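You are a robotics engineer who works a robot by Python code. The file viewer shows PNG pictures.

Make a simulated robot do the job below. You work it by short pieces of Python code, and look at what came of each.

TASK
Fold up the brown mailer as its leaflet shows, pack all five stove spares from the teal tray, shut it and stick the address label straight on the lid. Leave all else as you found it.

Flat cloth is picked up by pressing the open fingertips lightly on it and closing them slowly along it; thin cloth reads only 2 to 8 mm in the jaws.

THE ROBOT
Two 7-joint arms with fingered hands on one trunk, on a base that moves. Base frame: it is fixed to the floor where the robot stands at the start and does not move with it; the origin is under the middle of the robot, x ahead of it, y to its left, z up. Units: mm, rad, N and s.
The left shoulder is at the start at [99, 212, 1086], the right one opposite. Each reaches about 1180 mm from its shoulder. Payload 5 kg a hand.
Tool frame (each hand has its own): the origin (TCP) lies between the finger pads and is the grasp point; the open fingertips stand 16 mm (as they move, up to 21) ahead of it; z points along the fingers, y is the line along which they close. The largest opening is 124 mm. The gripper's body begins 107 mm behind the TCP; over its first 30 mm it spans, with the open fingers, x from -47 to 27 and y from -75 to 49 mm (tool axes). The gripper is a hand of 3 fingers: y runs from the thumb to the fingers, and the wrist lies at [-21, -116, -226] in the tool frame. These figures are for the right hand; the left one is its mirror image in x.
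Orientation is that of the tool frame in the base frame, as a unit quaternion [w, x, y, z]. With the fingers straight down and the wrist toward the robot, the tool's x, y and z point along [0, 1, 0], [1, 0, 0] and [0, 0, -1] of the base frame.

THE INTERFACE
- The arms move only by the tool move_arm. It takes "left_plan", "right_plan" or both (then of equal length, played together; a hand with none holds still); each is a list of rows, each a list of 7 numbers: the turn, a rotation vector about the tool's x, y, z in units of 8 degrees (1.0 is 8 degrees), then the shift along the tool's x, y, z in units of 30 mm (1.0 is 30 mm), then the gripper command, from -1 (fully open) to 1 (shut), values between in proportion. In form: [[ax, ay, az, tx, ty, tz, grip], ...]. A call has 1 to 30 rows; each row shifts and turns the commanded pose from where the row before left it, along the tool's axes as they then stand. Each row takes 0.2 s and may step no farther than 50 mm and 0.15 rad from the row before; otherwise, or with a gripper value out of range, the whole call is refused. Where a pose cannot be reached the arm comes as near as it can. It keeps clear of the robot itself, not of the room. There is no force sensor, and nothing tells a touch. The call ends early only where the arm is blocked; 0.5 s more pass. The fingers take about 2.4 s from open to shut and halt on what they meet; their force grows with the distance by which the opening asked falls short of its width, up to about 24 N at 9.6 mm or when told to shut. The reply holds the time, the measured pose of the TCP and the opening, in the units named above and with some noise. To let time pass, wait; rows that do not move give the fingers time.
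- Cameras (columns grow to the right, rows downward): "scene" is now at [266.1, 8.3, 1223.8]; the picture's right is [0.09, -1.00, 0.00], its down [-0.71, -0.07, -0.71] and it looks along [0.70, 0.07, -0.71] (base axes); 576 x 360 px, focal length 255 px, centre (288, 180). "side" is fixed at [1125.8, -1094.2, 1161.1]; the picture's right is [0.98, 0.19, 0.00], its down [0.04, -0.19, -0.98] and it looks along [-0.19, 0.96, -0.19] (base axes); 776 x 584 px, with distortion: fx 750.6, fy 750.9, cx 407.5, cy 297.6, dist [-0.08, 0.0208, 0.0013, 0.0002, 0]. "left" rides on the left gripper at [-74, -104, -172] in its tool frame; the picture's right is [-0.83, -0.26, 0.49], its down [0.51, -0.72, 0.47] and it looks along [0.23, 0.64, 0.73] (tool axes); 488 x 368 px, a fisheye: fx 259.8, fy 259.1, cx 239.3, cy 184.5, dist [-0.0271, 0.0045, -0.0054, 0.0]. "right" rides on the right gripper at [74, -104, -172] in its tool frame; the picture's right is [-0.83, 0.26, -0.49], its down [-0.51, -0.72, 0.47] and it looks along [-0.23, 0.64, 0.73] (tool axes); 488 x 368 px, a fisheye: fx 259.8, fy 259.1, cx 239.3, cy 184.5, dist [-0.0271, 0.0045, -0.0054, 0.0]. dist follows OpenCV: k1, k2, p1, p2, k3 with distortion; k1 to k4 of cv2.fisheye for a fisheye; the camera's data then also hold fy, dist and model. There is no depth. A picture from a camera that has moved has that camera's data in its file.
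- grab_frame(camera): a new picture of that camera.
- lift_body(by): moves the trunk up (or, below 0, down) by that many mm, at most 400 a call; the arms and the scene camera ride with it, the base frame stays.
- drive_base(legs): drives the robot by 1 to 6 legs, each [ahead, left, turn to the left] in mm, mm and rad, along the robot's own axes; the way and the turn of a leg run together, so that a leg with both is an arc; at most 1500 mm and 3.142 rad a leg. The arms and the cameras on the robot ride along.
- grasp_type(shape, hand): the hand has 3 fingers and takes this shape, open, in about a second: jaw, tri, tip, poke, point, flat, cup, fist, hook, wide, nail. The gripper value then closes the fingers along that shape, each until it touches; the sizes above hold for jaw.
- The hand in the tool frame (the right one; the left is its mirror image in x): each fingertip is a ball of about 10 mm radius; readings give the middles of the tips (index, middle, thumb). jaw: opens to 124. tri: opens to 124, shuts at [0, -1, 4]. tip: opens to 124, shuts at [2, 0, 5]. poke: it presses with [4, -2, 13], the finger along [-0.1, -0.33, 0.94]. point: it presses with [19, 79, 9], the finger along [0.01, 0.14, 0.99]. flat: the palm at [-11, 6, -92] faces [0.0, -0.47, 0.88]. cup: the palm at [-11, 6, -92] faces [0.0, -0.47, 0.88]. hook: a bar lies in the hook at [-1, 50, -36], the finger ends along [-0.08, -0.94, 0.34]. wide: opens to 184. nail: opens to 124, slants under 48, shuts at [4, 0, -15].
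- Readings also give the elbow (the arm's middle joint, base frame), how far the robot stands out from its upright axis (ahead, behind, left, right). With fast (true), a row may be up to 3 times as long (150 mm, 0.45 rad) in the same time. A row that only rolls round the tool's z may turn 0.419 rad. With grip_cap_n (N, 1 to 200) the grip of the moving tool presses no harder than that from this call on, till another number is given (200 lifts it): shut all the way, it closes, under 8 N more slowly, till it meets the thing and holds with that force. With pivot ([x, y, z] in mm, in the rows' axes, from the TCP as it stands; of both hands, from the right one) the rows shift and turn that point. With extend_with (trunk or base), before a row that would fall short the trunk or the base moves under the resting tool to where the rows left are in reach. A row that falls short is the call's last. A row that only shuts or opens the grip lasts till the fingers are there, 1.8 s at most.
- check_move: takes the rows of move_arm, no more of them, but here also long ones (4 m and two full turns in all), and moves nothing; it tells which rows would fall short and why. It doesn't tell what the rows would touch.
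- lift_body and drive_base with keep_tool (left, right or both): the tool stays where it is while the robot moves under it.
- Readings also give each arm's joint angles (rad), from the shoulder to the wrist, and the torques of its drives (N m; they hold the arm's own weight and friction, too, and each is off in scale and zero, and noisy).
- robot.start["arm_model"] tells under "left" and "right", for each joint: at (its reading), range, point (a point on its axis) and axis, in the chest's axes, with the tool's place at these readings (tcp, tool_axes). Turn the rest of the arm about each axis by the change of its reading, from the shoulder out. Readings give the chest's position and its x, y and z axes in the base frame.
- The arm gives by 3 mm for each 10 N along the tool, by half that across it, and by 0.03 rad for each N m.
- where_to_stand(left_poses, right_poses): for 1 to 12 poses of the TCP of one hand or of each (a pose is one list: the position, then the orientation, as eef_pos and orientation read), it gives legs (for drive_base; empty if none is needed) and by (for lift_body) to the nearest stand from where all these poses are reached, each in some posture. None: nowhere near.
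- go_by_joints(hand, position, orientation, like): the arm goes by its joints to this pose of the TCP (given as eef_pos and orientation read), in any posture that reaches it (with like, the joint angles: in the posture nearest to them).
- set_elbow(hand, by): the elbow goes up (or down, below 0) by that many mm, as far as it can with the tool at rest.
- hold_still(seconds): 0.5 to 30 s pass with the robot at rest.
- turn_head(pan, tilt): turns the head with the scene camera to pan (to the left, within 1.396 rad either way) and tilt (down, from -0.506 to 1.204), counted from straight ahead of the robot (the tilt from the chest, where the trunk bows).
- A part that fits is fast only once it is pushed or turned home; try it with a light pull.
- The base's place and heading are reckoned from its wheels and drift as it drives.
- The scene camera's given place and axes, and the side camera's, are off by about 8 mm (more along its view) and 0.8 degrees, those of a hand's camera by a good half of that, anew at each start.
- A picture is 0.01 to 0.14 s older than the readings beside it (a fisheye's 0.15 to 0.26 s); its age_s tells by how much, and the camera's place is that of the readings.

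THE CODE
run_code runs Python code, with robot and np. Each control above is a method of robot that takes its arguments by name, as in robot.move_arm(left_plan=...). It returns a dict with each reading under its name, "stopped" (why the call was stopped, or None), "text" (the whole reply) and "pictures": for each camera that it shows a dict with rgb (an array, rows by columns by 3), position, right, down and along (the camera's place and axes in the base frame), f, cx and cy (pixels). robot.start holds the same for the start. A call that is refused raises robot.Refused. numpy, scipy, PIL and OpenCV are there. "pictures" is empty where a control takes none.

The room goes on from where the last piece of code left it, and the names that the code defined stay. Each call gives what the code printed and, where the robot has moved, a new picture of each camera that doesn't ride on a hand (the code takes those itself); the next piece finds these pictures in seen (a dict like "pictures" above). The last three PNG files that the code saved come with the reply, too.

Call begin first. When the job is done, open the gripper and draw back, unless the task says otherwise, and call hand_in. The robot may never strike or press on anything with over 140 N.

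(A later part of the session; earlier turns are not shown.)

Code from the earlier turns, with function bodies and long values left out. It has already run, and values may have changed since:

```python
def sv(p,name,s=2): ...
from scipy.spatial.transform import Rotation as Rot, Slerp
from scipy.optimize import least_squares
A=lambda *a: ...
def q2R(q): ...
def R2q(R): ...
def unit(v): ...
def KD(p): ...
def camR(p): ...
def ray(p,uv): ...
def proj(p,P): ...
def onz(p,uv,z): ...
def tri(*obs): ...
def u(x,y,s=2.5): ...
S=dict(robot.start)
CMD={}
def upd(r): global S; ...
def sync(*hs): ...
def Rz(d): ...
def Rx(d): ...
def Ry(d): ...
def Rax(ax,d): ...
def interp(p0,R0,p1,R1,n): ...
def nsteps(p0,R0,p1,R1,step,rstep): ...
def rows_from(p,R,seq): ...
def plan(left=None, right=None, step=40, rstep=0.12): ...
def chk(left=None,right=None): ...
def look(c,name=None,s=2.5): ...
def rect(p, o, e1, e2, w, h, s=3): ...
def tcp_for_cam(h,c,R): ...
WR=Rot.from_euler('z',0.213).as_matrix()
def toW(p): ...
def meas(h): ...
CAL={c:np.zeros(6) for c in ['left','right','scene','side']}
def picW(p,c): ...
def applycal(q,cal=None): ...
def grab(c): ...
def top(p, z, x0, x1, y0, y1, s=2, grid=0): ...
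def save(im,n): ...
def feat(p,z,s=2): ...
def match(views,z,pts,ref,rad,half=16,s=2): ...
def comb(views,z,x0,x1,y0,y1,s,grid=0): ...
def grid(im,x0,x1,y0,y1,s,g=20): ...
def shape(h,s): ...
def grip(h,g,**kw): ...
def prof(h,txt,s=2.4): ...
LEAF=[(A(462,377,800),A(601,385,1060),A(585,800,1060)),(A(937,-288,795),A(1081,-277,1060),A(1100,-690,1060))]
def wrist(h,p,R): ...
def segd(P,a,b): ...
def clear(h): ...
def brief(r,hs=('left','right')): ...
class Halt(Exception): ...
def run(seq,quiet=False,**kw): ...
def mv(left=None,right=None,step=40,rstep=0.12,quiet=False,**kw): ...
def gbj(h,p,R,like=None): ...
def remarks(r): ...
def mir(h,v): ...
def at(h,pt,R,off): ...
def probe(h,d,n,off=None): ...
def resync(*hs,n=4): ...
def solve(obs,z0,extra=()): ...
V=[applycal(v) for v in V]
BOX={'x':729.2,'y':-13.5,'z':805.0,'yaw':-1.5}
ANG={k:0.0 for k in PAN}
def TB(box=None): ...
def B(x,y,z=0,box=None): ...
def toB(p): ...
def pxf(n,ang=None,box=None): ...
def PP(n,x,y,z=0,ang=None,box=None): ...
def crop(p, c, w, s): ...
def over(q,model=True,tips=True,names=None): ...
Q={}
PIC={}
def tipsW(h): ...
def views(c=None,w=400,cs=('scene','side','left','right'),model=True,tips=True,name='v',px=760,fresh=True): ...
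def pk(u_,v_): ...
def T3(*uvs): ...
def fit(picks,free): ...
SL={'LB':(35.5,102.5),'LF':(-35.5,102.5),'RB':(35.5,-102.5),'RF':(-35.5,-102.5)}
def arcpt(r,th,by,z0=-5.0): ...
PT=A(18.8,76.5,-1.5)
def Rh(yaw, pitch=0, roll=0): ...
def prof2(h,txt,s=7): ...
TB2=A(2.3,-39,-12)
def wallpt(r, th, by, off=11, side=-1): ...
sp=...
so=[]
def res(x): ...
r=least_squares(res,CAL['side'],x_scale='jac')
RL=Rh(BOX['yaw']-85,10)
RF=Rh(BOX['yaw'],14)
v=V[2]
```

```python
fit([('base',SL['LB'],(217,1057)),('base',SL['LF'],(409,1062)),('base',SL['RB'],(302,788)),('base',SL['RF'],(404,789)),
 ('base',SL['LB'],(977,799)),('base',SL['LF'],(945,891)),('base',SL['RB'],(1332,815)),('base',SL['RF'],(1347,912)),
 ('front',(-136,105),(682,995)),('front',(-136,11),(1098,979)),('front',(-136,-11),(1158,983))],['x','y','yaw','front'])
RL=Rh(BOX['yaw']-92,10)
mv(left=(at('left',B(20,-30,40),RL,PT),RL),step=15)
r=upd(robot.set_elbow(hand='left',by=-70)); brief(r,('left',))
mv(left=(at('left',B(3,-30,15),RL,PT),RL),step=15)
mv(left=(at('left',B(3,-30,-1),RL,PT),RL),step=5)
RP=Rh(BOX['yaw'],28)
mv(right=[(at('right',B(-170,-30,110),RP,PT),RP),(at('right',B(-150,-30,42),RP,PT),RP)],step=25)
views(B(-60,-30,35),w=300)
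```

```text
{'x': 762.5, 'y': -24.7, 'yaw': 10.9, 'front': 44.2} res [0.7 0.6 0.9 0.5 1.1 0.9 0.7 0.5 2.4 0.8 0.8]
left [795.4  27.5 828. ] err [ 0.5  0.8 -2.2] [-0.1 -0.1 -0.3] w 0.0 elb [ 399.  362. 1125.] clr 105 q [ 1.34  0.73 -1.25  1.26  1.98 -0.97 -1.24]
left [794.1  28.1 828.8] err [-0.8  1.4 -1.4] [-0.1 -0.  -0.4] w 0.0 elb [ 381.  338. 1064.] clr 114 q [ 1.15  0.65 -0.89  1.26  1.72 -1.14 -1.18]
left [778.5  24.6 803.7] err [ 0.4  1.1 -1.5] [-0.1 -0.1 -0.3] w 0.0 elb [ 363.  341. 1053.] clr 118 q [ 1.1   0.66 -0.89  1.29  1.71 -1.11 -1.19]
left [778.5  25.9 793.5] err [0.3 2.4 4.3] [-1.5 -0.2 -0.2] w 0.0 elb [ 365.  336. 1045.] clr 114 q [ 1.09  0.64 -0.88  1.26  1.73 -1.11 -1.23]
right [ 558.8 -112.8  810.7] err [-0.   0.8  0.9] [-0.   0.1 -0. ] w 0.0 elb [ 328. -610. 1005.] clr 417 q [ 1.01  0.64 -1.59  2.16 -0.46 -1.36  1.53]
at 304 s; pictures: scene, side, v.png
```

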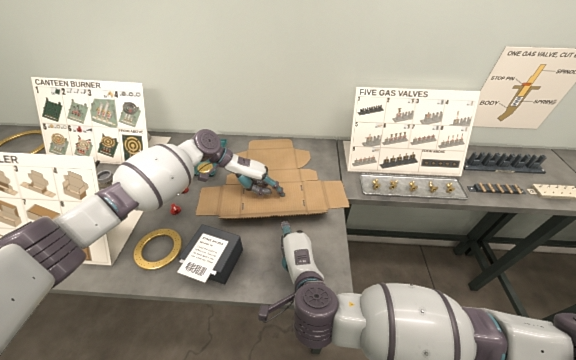

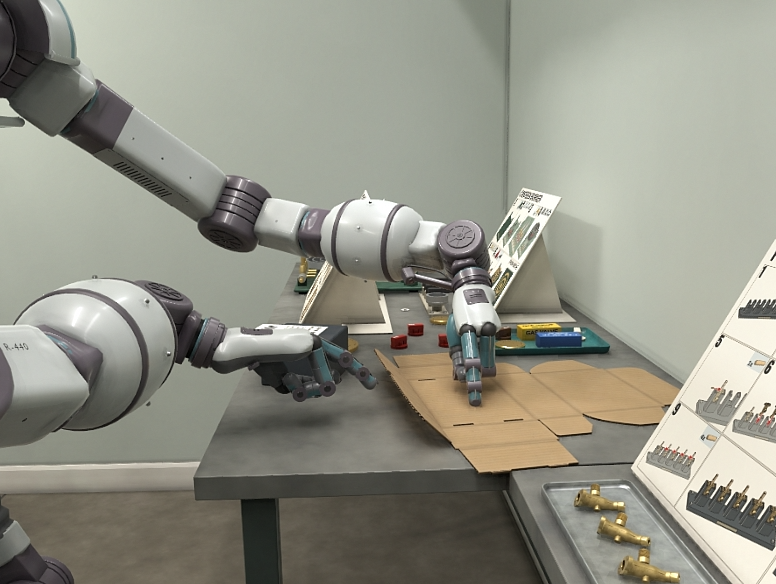

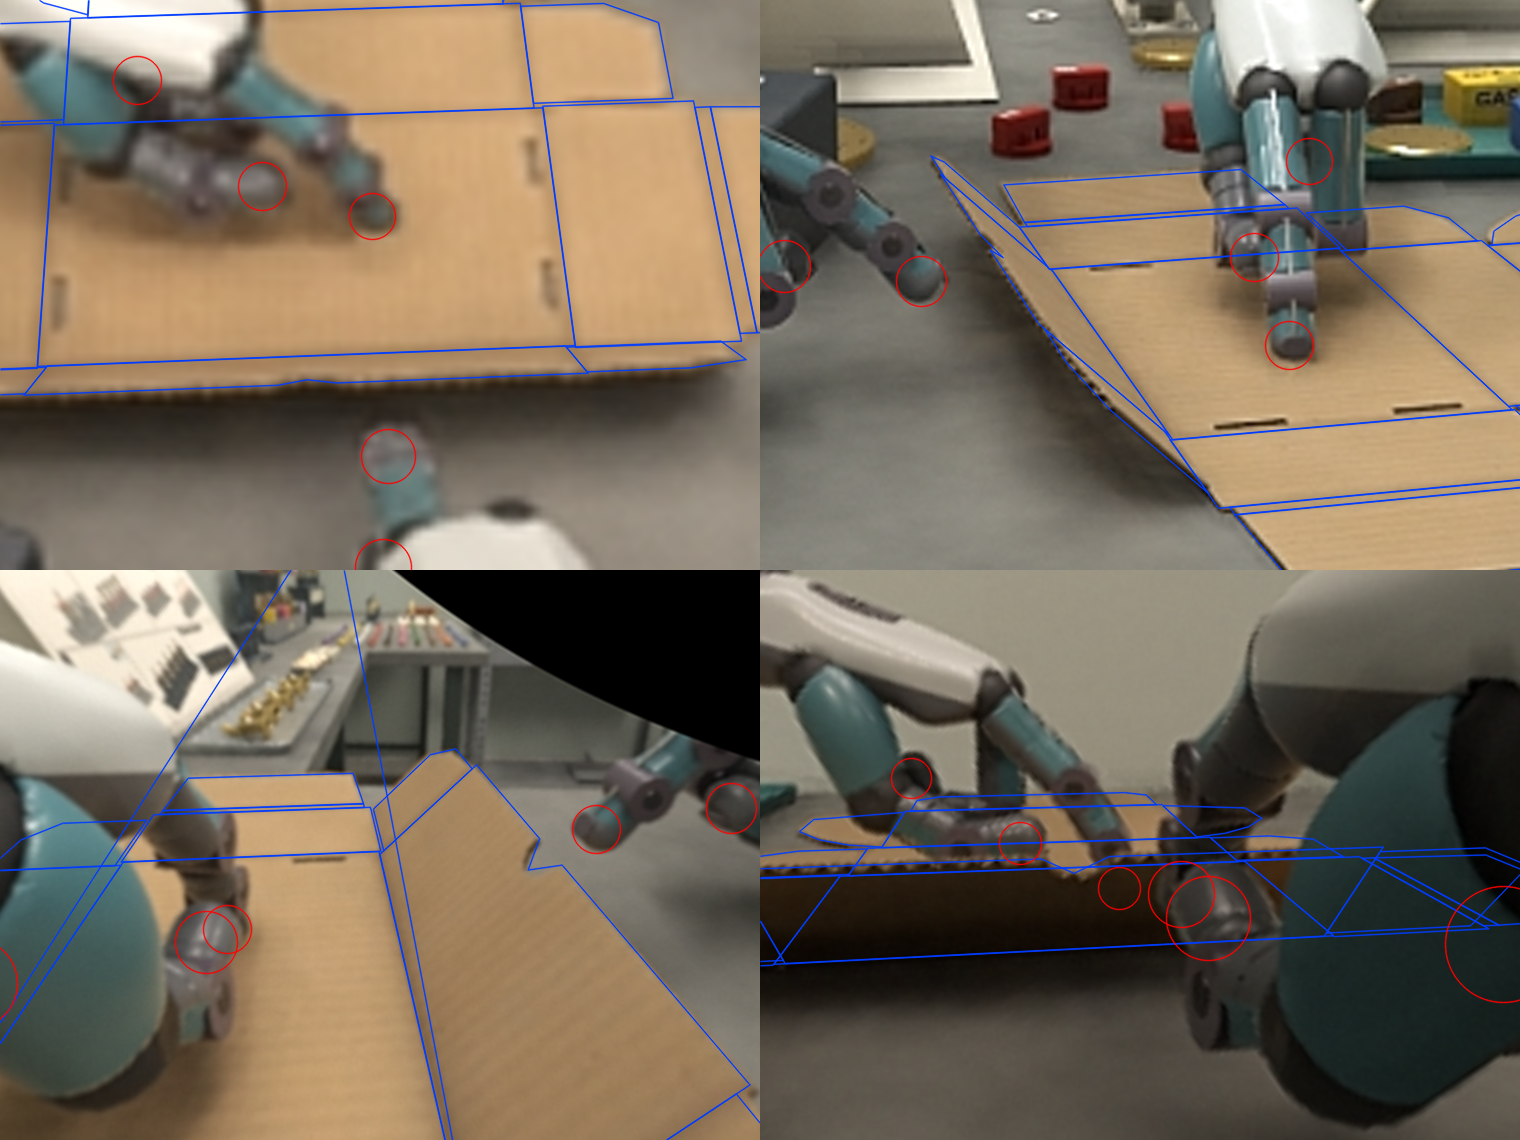

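```python
mv(left=(at('left',B(3,-30,-3),RL,PT),RL),step=5,quiet=True)
def pit(t): return Rh(BOX['yaw'],np.interp(t,[45,90,130],[25,15,5]))
mv(right=[(at('right',wallpt(57,44,-30,16),pit(44),PT),pit(44))]+[(at('right',wallpt(57,t,-30,8),pit(t),PT),pit(t)) for t in range(45,121,5)],step=6)
ANG['front']=120
views(B(-40,-30,35),w=300)
```

```text
right [650.6 -94.7 847.3] err [-2.3  0.8  0.4] [ 0.1  0.1 -0.1] w 0.0 elb [ 412. -573. 1058.] clr 349 q [ 1.24  0.55 -1.43  2.    0.24 -1.35  1.29]
at 309 s; pictures: scene, side, v.png
```

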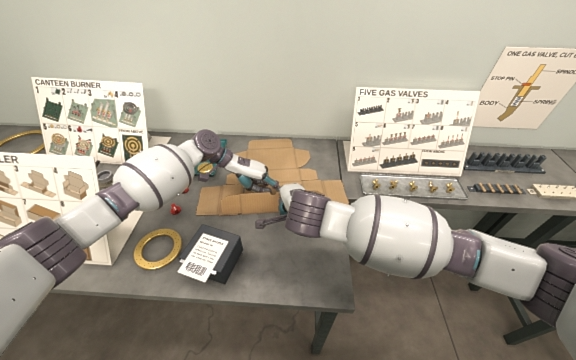

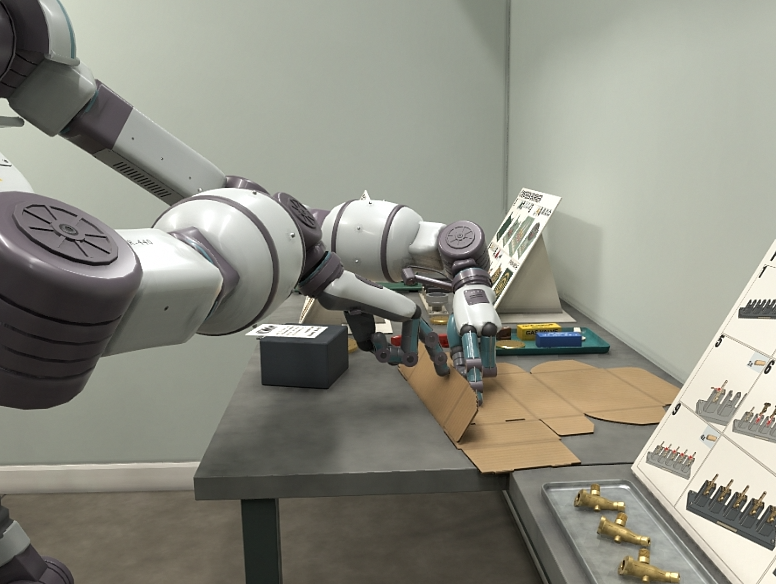

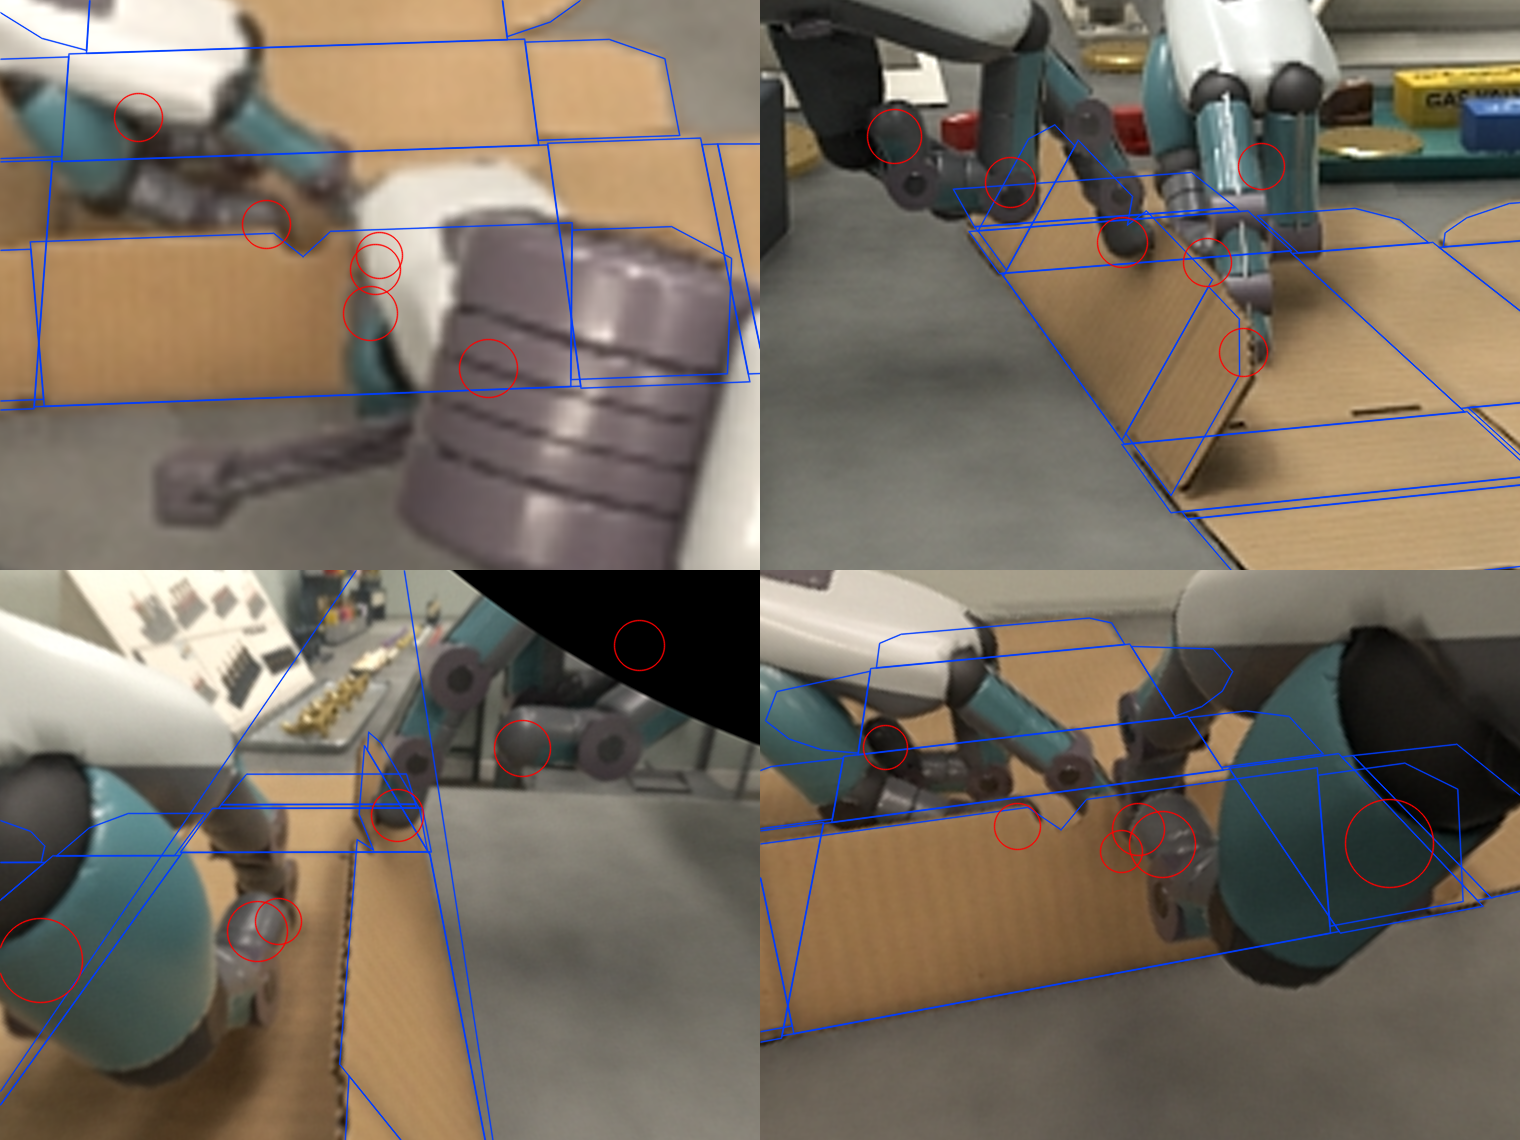

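```python
mv(right=[(at('right',wallpt(57,t,-30,8),pit(t),PT),pit(t)) for t in (110,100,90,80,70)]+[(at('right',B(-125,-30,55),pit(70),PT),pit(70))],step=8)
upd(robot.hold_still(seconds=2))
ANG['front']=90
views(B(-40,-30,35),w=300)
```

```text
right [ 578.6 -107.8  835. ] err [-0.1  1.9  1.9] [ 0.1  0.2 -0. ] w 119.0 elb [ 363. -604. 1030.] clr 403 q [ 1.1   0.63 -1.52  2.18 -0.17 -1.39  1.44]
at 315 s; pictures: scene, side, v.png
```

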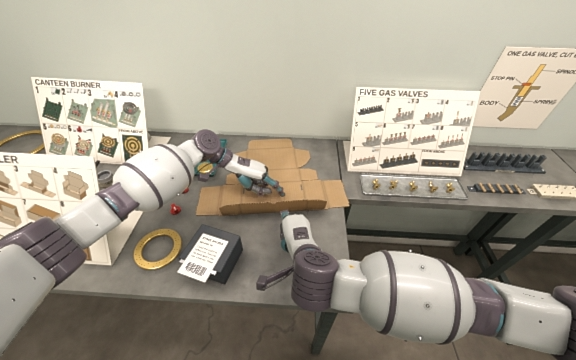

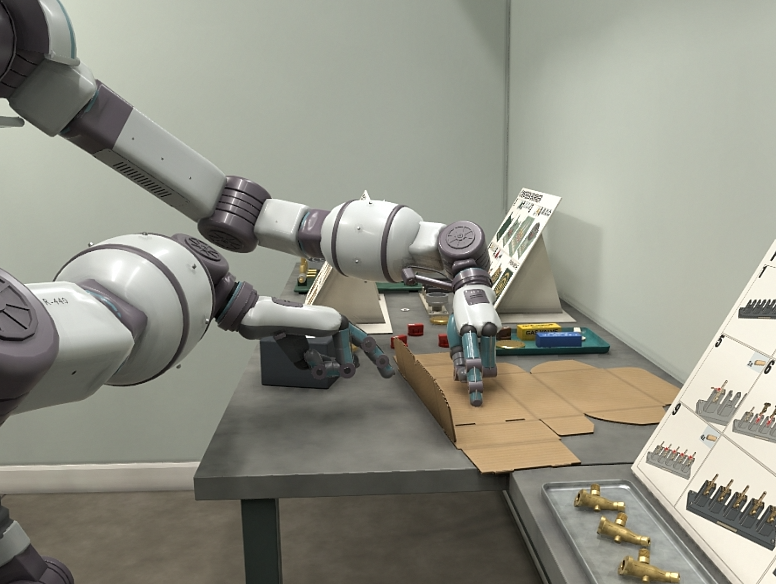

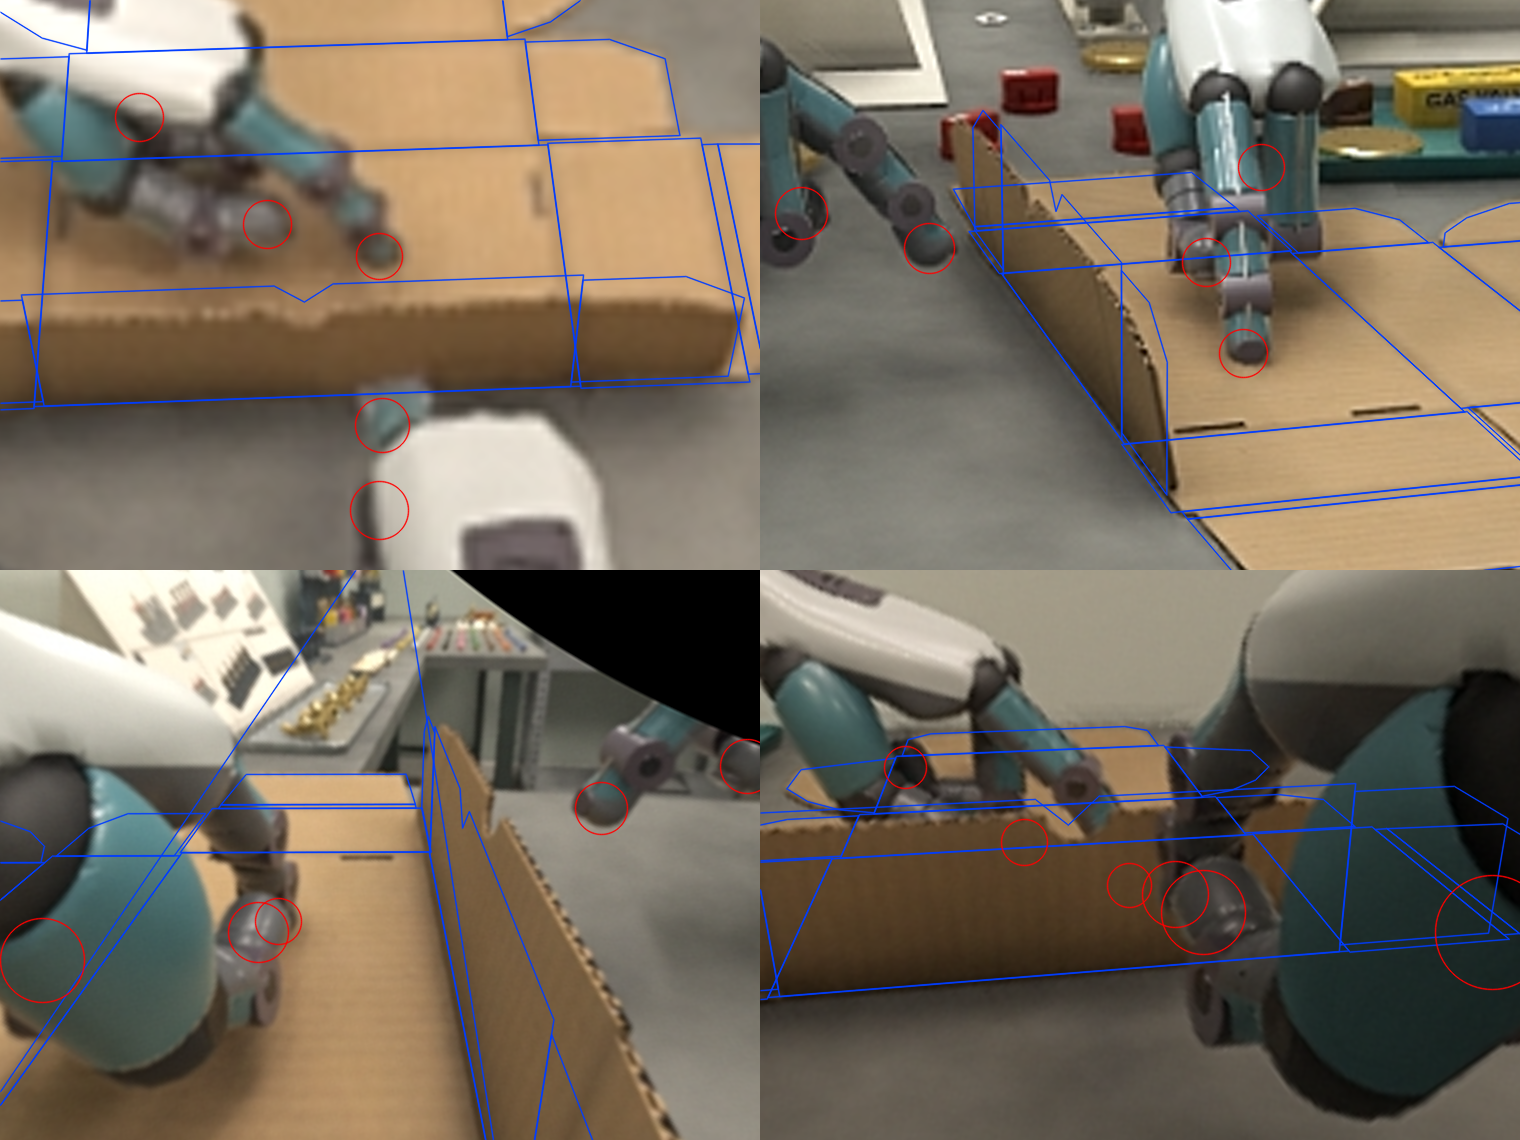

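```python
mv(right=[(at('right',wallpt(57,t,-30,8),pit(t),PT),pit(t)) for t in (75,85,95,105,115,122,128,134)],step=6)
ANG['front']=134
views(B(-40,-30,35),w=300,name='v0',cs=('side','left'))
mv(right=[(at('right',wallpt(57,t,-30,8),pit(t),PT),pit(t)) for t in (120,110,100,90,80)]+[(at('right',B(-115,-30,65),pit(80),PT),pit(80)),(at('right',B(-140,-60,140),pit(90),PT),pit(90))],step=10)
ANG['front']=90
views(B(-40,-30,35),w=300)
```

```text
right [662.2 -91.8 844.3] err [-2.3  1.5  0.9] [0.1 0.  0.1] w 119.0 elb [ 422. -568. 1068.] clr 341 q [ 1.27  0.54 -1.43  1.96  0.31 -1.33  1.27]
right [ 567.8 -141.   924.6] err [0.1 1.4 0.8] [ 0.3  0.1 -0. ] w 0.2 elb [ 373. -635. 1076.] clr 417 q [ 1.21  0.7  -1.43  2.35  0.09 -1.5   1.35]
at 323 s; pictures: scene, side, v0.png, v.png
```

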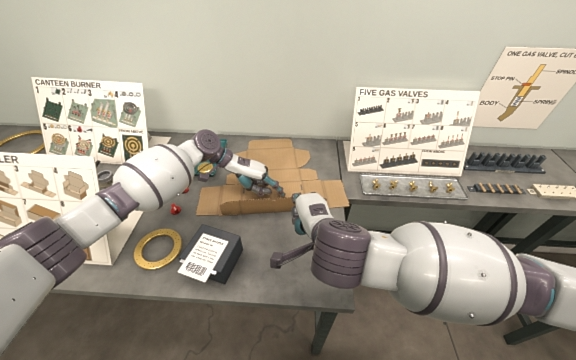

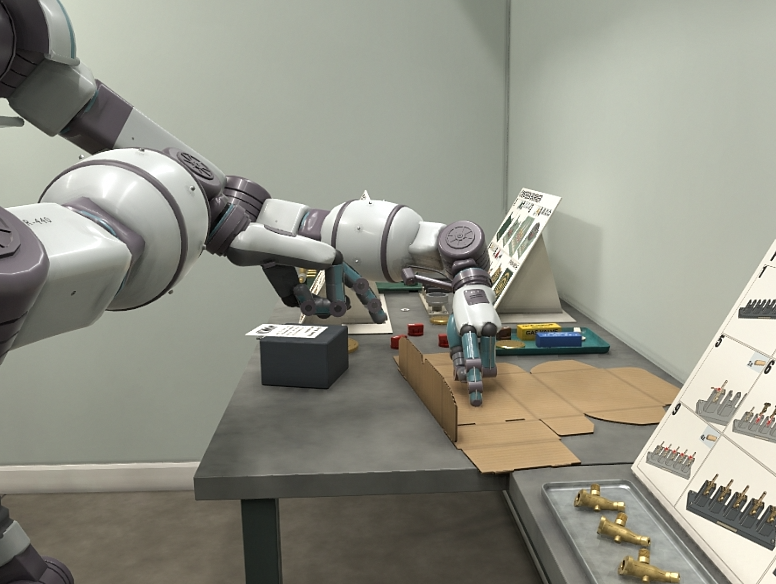

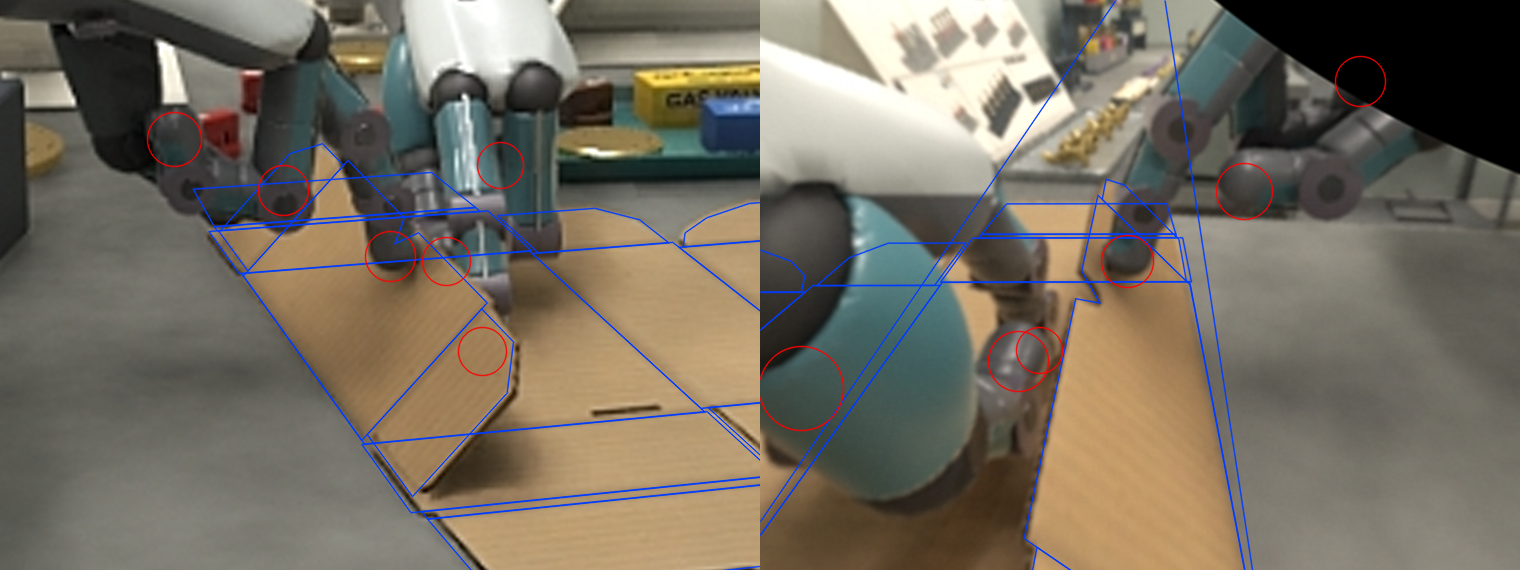

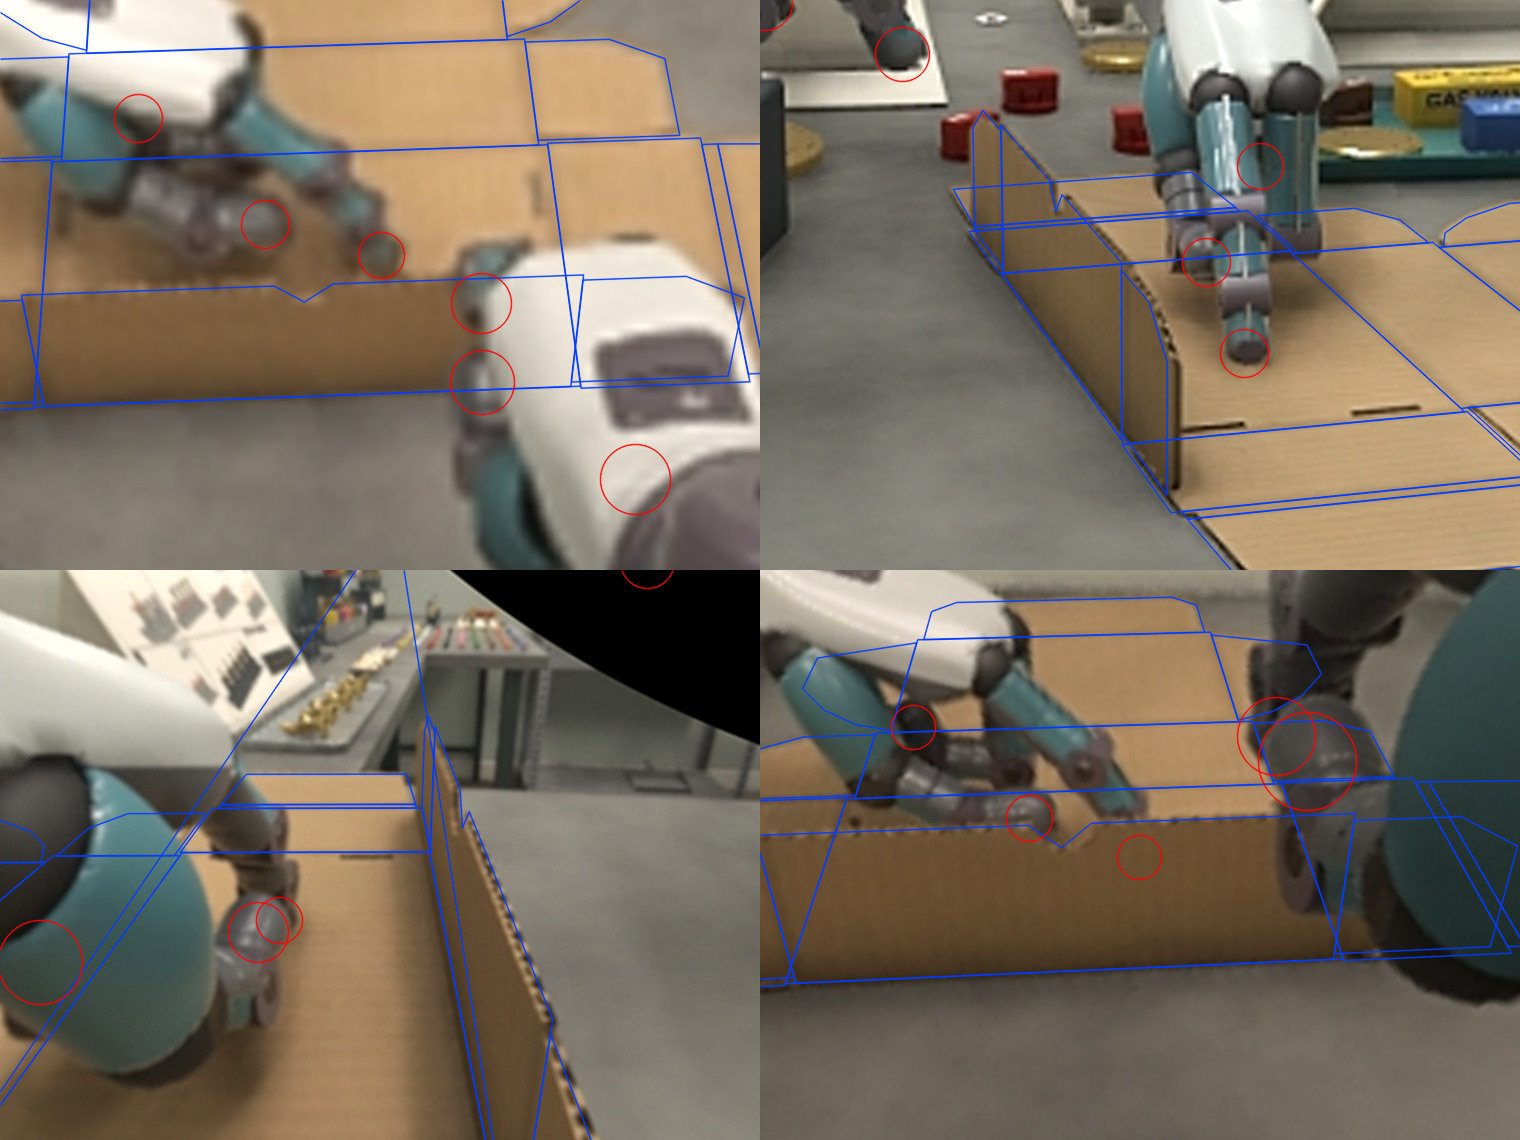

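```python
mv(left=[(at('left',B(3,-30,30),RL,PT),RL),(at('left',B(3,-30,130),RL,PT),RL)],right=[(None,None),(A(560,-330,1000),Rh(20,10))],step=25)
shape('left','jaw')
ps=grab('scene')
im=top(ps,803,380,1120,-700,420,1.3,50); save(im,'top')
Rlow=Rh(75,75)
chk(right=[(at('right',(600,-500,900),Rh(60,45),PT),Rh(60,45)),(at('right',(600,-500,780),Rlow,PT),Rlow),(at('right',(620,-305,790),Rlow,PT),Rlow),(at('right',(620,-265,860),Rh(75,20),PT),Rh(75,20))])
```

```text
left [776.7  23.7 919.7] err [-1.5  0.2 -0.5] [-0.   0.1 -0.2] w 0.0 elb [ 373.  366. 1089.] clr 119 q [ 1.2   0.72 -0.86  1.44  1.71 -1.19 -1.01]
right [ 558.5 -328.6  999.3] err [-1.5  1.4 -0.7] [ 0.2 -0.1 -0.1] w 0.2 elb [ 226. -799. 1233.] clr 431 q [ 1.35  1.26 -1.32  2.47  0.56 -1.03  1.06]
right hand would fall short: row 3 (row 3: joint 6 at its end (1 is at the shoulder); short by 4.0 mm and 0.017 rad; another posture of the arm reaches the last pose; with extend_with the robot looks for a place from which the rows are in reach)
right fingertips at the last pose, as now bent (base frame): [[921.0, -317.0, 859.0], [949.0, -425.0, 895.0], [914.0, -367.0, 876.0]]
at 328 s; pictures: scene, side, top.png
```

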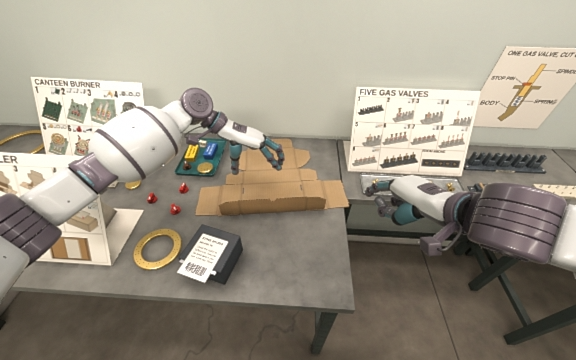

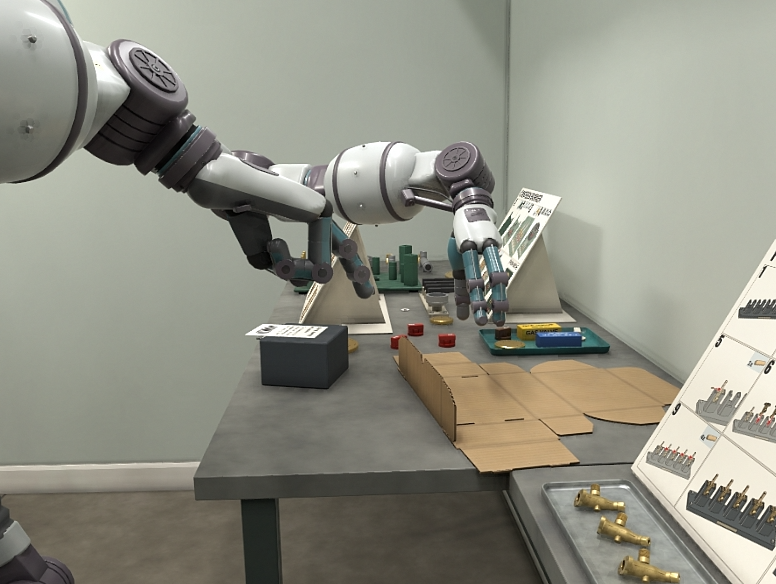

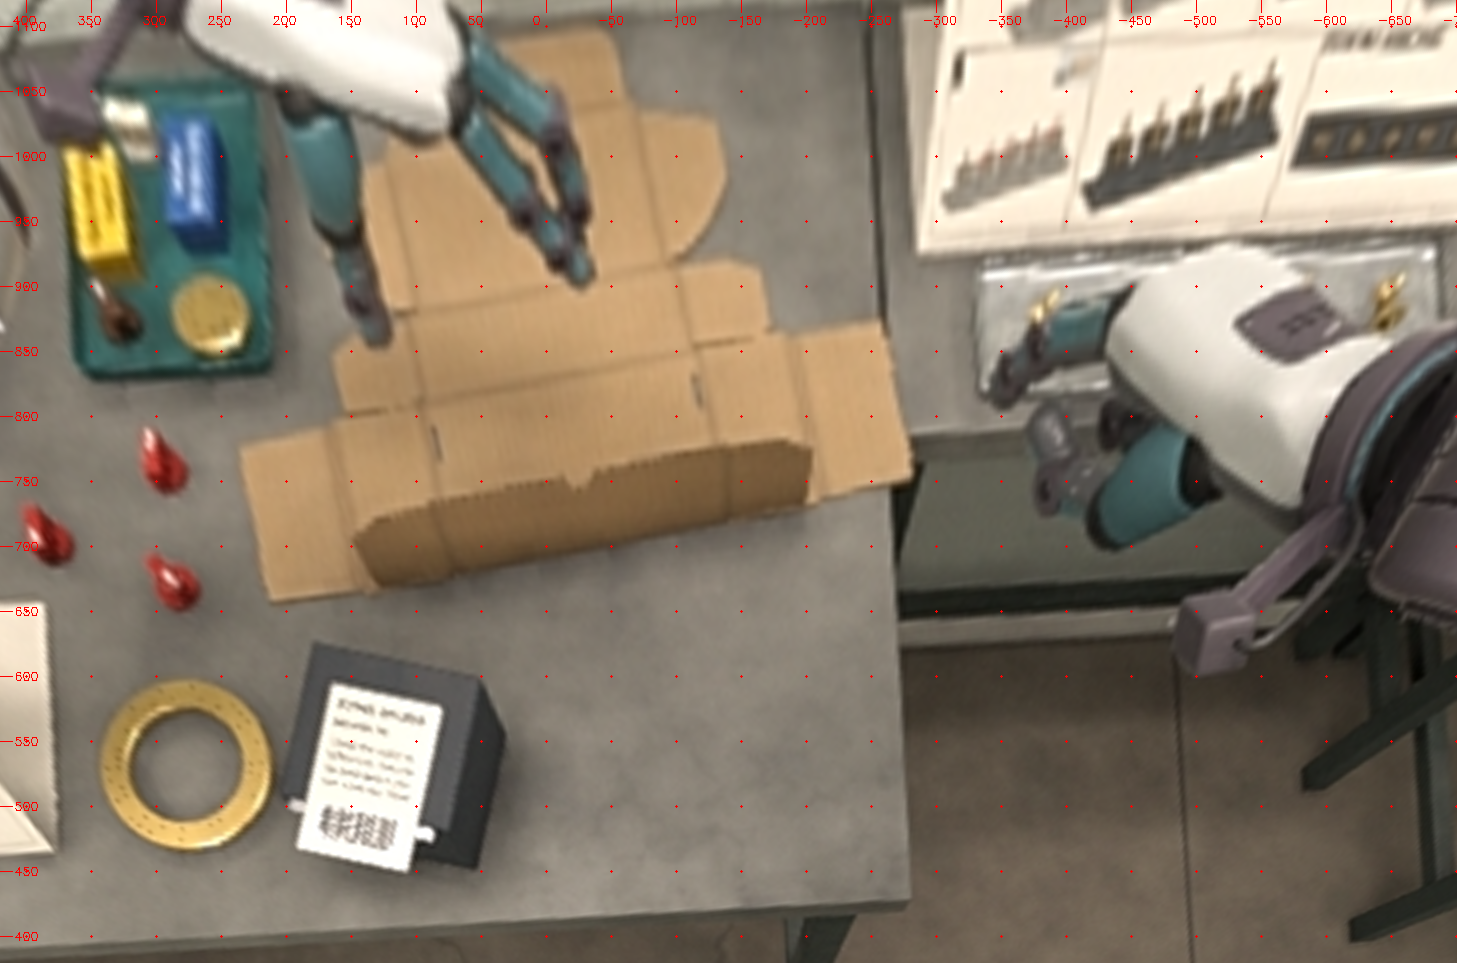

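```python
AM=robot.start['arm_model']
def chest():
    return toW(S['chest position']), WR.T@np.array(S['chest axes']).T
def fk(h,q,ch=None):
    m=AM[h]; R=np.eye(3); t=np.zeros(3); J=[]
    for i in range(7):
        p=A(m['point'][i]); J.append(R@p+t)
        Qm=Rot.from_rotvec(unit(m['axis'][i])*(q[i]-m['at'][i])).as_matrix()
        t=t+R@(p-Qm@p); R=R@Qm
    o,C=ch or chest()
    return o+C@(R@A(m['tcp'])+t), C@R@np.array(m['tool_axes']).T, np.array([o+C@j for j in J])
def ik(h,p,R,q0=None,ch=None,w=0.3):
    q0=A(q0 if q0 is not None else S[h+'_joint angles']); lo,hi=np.array(AM[h]['range']).T
    def res(q):
        P,Rr,J=fk(h,q,ch)
        return np.r_[(P-p),200*Rot.from_matrix(Rr@R.T).as_rotvec(),w*(q-q0),3*np.maximum(0,0.3-np.minimum(q-lo,hi-q))]
    r=least_squares(res,np.clip(q0,lo+1e-3,hi-1e-3),bounds=(lo,hi))
    return r.x,np.linalg.norm(res(r.x)[:6]),fk(h,r.x,ch)[2][3]
for h in ('left','right'):
    P,Rr,J=fk(h,S[h+'_joint angles']); print(P-meas(h)[0],J[3],toW(S[h+'_elbow']))
for hd in (90,70,50,30):
    for pt in (75,65):
        Rr=Rh(hd,pt); q,e,el=ik('right',at('right',(600,-305,790),Rr,PT),Rr); print(hd,pt,q.round(2),round(e,1),el.round(0))
```

```text
[1.477 2.157 0.124] [ 375.467  366.128 1091.353] [ 378.084  367.276 1091.2  ]
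[1.19  0.452 0.623] [ 229.157 -797.755 1232.737] [ 226.235 -798.878 1233.   ]
90 75 [ 0.99  0.56 -1.41  0.65  0.13  1.76  0.77] 0.0 [ 338. -576.  987.]
90 65 [ 1.07  0.7  -1.54  0.87  0.12  1.55  0.75] 0.0 [ 337. -631. 1030.]
70 75 [ 0.83  0.74 -1.31  1.02  0.31  1.41  0.55] 0.0 [ 261. -649.  992.]
70 65 [ 0.87  0.86 -1.36  1.19  0.28  1.2   0.56] 0.0 [ 253. -691. 1031.]
50 75 [ 0.58  0.79 -1.07  1.27  0.48  1.16  0.27] 0.0 [ 177. -671.  975.]
50 65 [ 0.57  0.91 -1.08  1.44  0.5   0.94  0.26] 0.0 [ 166. -709. 1012.]
30 75 [ 1.2   0.74 -2.27  1.44 -1.6  -1.63  2.75] 0.0 [ 343. -656. 1063.]
30 65 [ 1.2   0.87 -2.18  1.61 -1.61 -1.39  2.69] 0.0 [ 313. -700. 1091.]
at 328 s; pictures: none, as the robot has not moved
```

```python
RL=Rh(BOX['yaw'])
grip('left',0)
mv(left=[(B(-66,0,120),RL)]); resync('left',n=2)
mv(left=[(B(-66,0,45),RL)],step=15)
grip('left',1,grip_cap_n=20); upd(robot.hold_still(seconds=0.5)); print(S['left_gripper_width'],S['left_fingertips'])
G0=(CMD['left'][0].copy(),CMD['left'][1].copy()); 
RL2=Rh(5,18)
mv(left=[(G0[0]+A(-30,-20,3),Rh(8,3)),(G0[0]+A(-55,-40,25),RL2)],step=8,rstep=0.05)
views(B(30,-30,35),w=600,model=False,cs=('scene','side'))
```

```text
left [696.8 -36.4 924.4] err [-0.9  0.7 -0.6] [-0.3 -0.2 -0.2] w 62.1 elb [ 354.  327. 1027.] clr 211 q [ 1.05  0.63 -0.92  2.04  0.37 -1.65  1.15]
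resync left [-0.9  0.9 -0.6]
left [697.6 -37.8 849.6] err [-0.2 -0.7 -0.4] [-0.1  0.1  0.3] w 62.1 elb [ 333.  322. 1006.] clr 216 q [ 0.98  0.62 -0.97  1.96  0.29 -1.54  1.18]
0.0 [[-12.0, 4.1, 5.4], [15.8, 6.7, 4.6], [-0.7, -12.9, 3.9]]
left [643.9 -76.5 874.3] err [ 1.1  0.6 -0.7] [-0.2  0.4 -0. ] w 0.0 elb [301. 336. 988.] clr 235 q [ 0.89  0.65 -1.1   2.18 -0.11 -1.5   1.26]
at 344 s; pictures: scene, side, v.png
```

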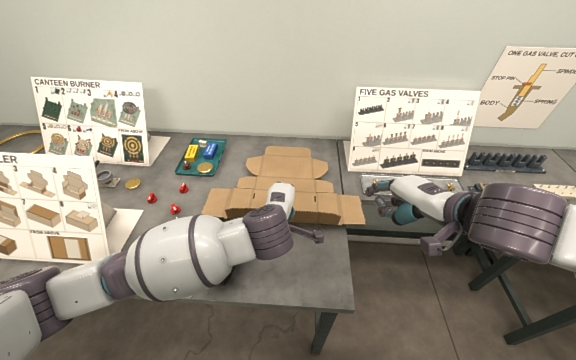

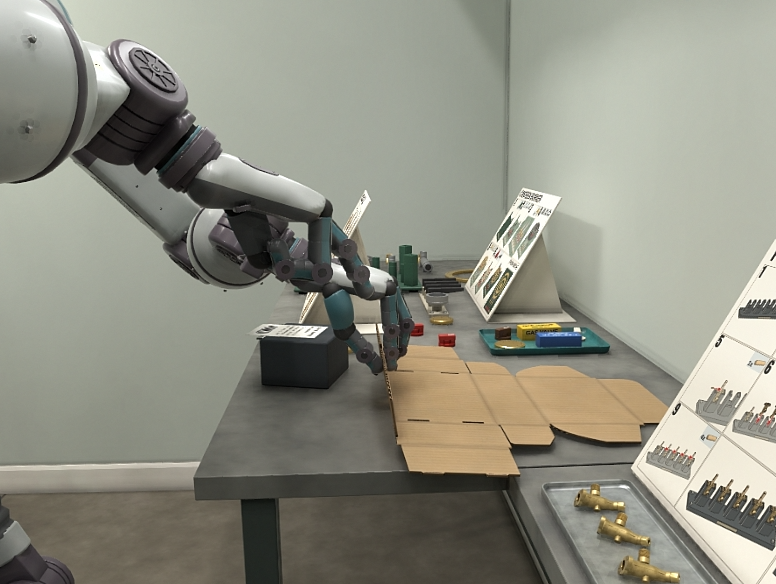

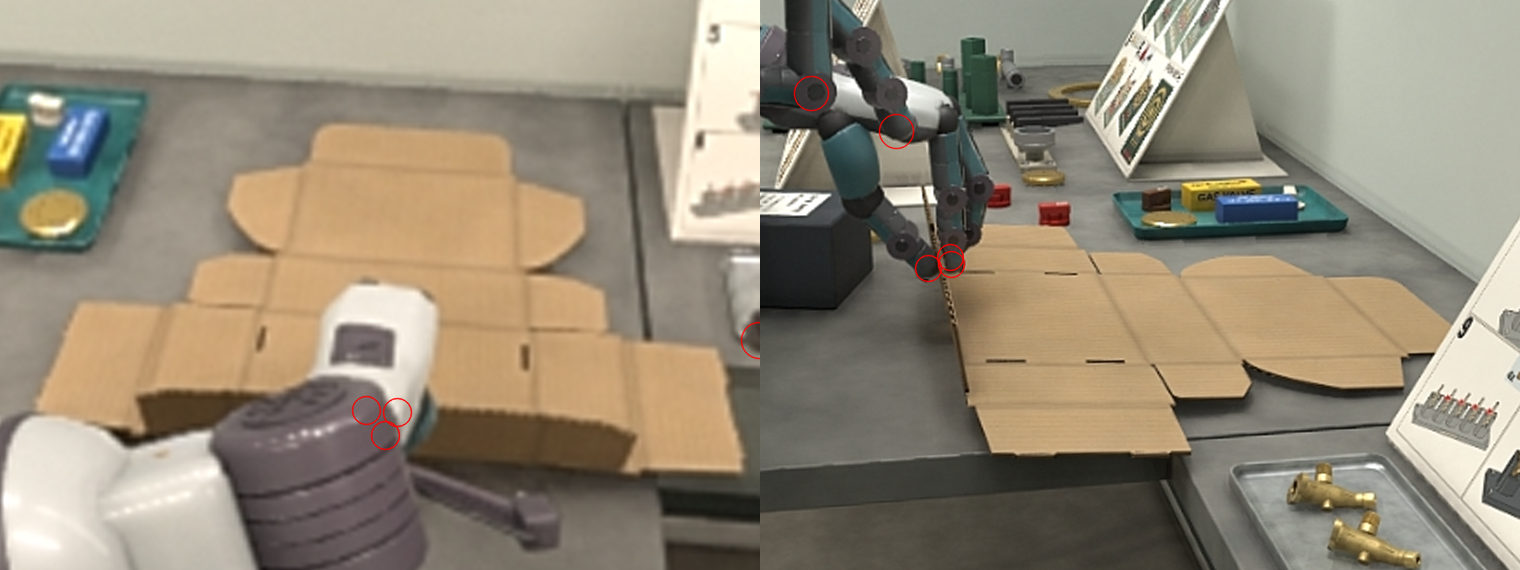

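```python
mv(left=[(A(640,-85,900),Rh(0,26)),(A(640,-90,925),Rh(-3,32))],right=[(A(480,-480,1020),Rh(20,10))],step=12,rstep=0.05)
views(A(780,-90,880),w=600,model=False,cs=('scene','side','left','right'))
```

```text
left [641.5 -80.9 886.7] err [  1.5   9.1 -38.3] [ 0.1 10.4  5.9] w 0.0 elb [294. 341. 990.] clr 241 q [ 0.89  0.67 -1.12  2.2  -0.18 -1.47  1.27]
right [ 527.6 -390.5 1007.6] err [ 47.6  89.5 -12.4] [ 0.2 -0.  -0. ] w 0.2 elb [ 149. -827. 1280.] clr 465 q [ 1.32  1.47 -1.31  2.51  0.61 -0.87  1.  ]
REMARK right hand out of reach, approached as far as the arm can: row 7 (row 7: joint 4 at its end (1 is at the shoulder); short by 12.0 mm and 0.0 rad)
Traceback (most recent call last):
  File "code53", line 2, in <module>
    mv(left=[(A(640,-85,900),Rh(0,26)),(A(640,-90,925),Rh(-3,32))],right=[(A(480,-480,1020),Rh(20,10))],step=12,rstep=0.05)
    ~~^^^^^^^^^^^^^^^^^^^^^^^^^^^^^^^^^^^^^^^^^^^^^^^^^^^^^^^^^^^^^^^^^^^^^^^^^^^^^^^^^^^^^^^^^^^^^^^^^^^^^^^^^^^^^^^^^^^^^
  File "code18", line 34, in mv
    return run(plan(left,right,step,rstep),quiet,**kw)
  File "code18", line 28, in run
    brief(r,tuple(seq)); sync(*seq); raise Halt('move ended early')
                                     ^^^^^^^^^^^^^^^^^^^^^^^^^^^^^^
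Halt: move ended early
at 346 s; pictures: scene, side
```

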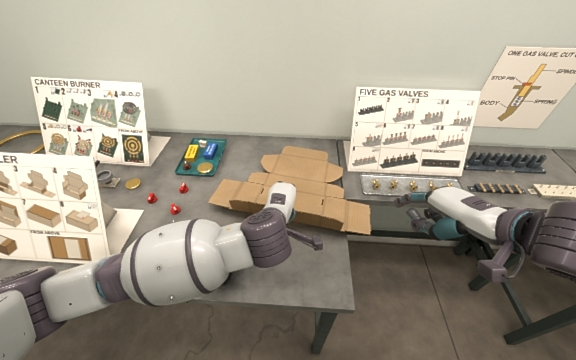

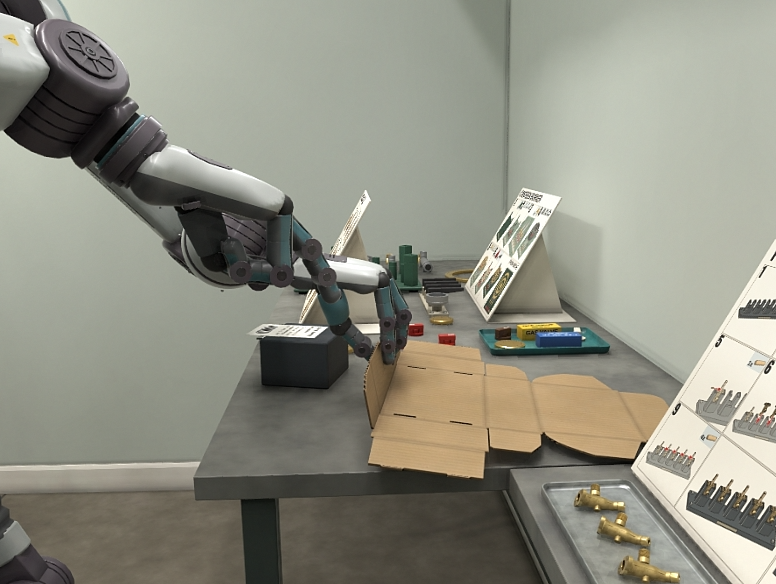

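```python
print(S['left_fingertips'])
views(CMD['left'][0],w=220,model=False,cs=('scene','side','left','right'))
views(A(780,-90,850),w=600,model=False,cs=('scene','side','left','right'),fresh=False,name='v0')
```

```text
[[-8.7, 3.8, 4.8], [14.8, 9.1, 5.2], [0.4, -12.2, 3.0]]
at 346 s; pictures: v.png, v0.png
```

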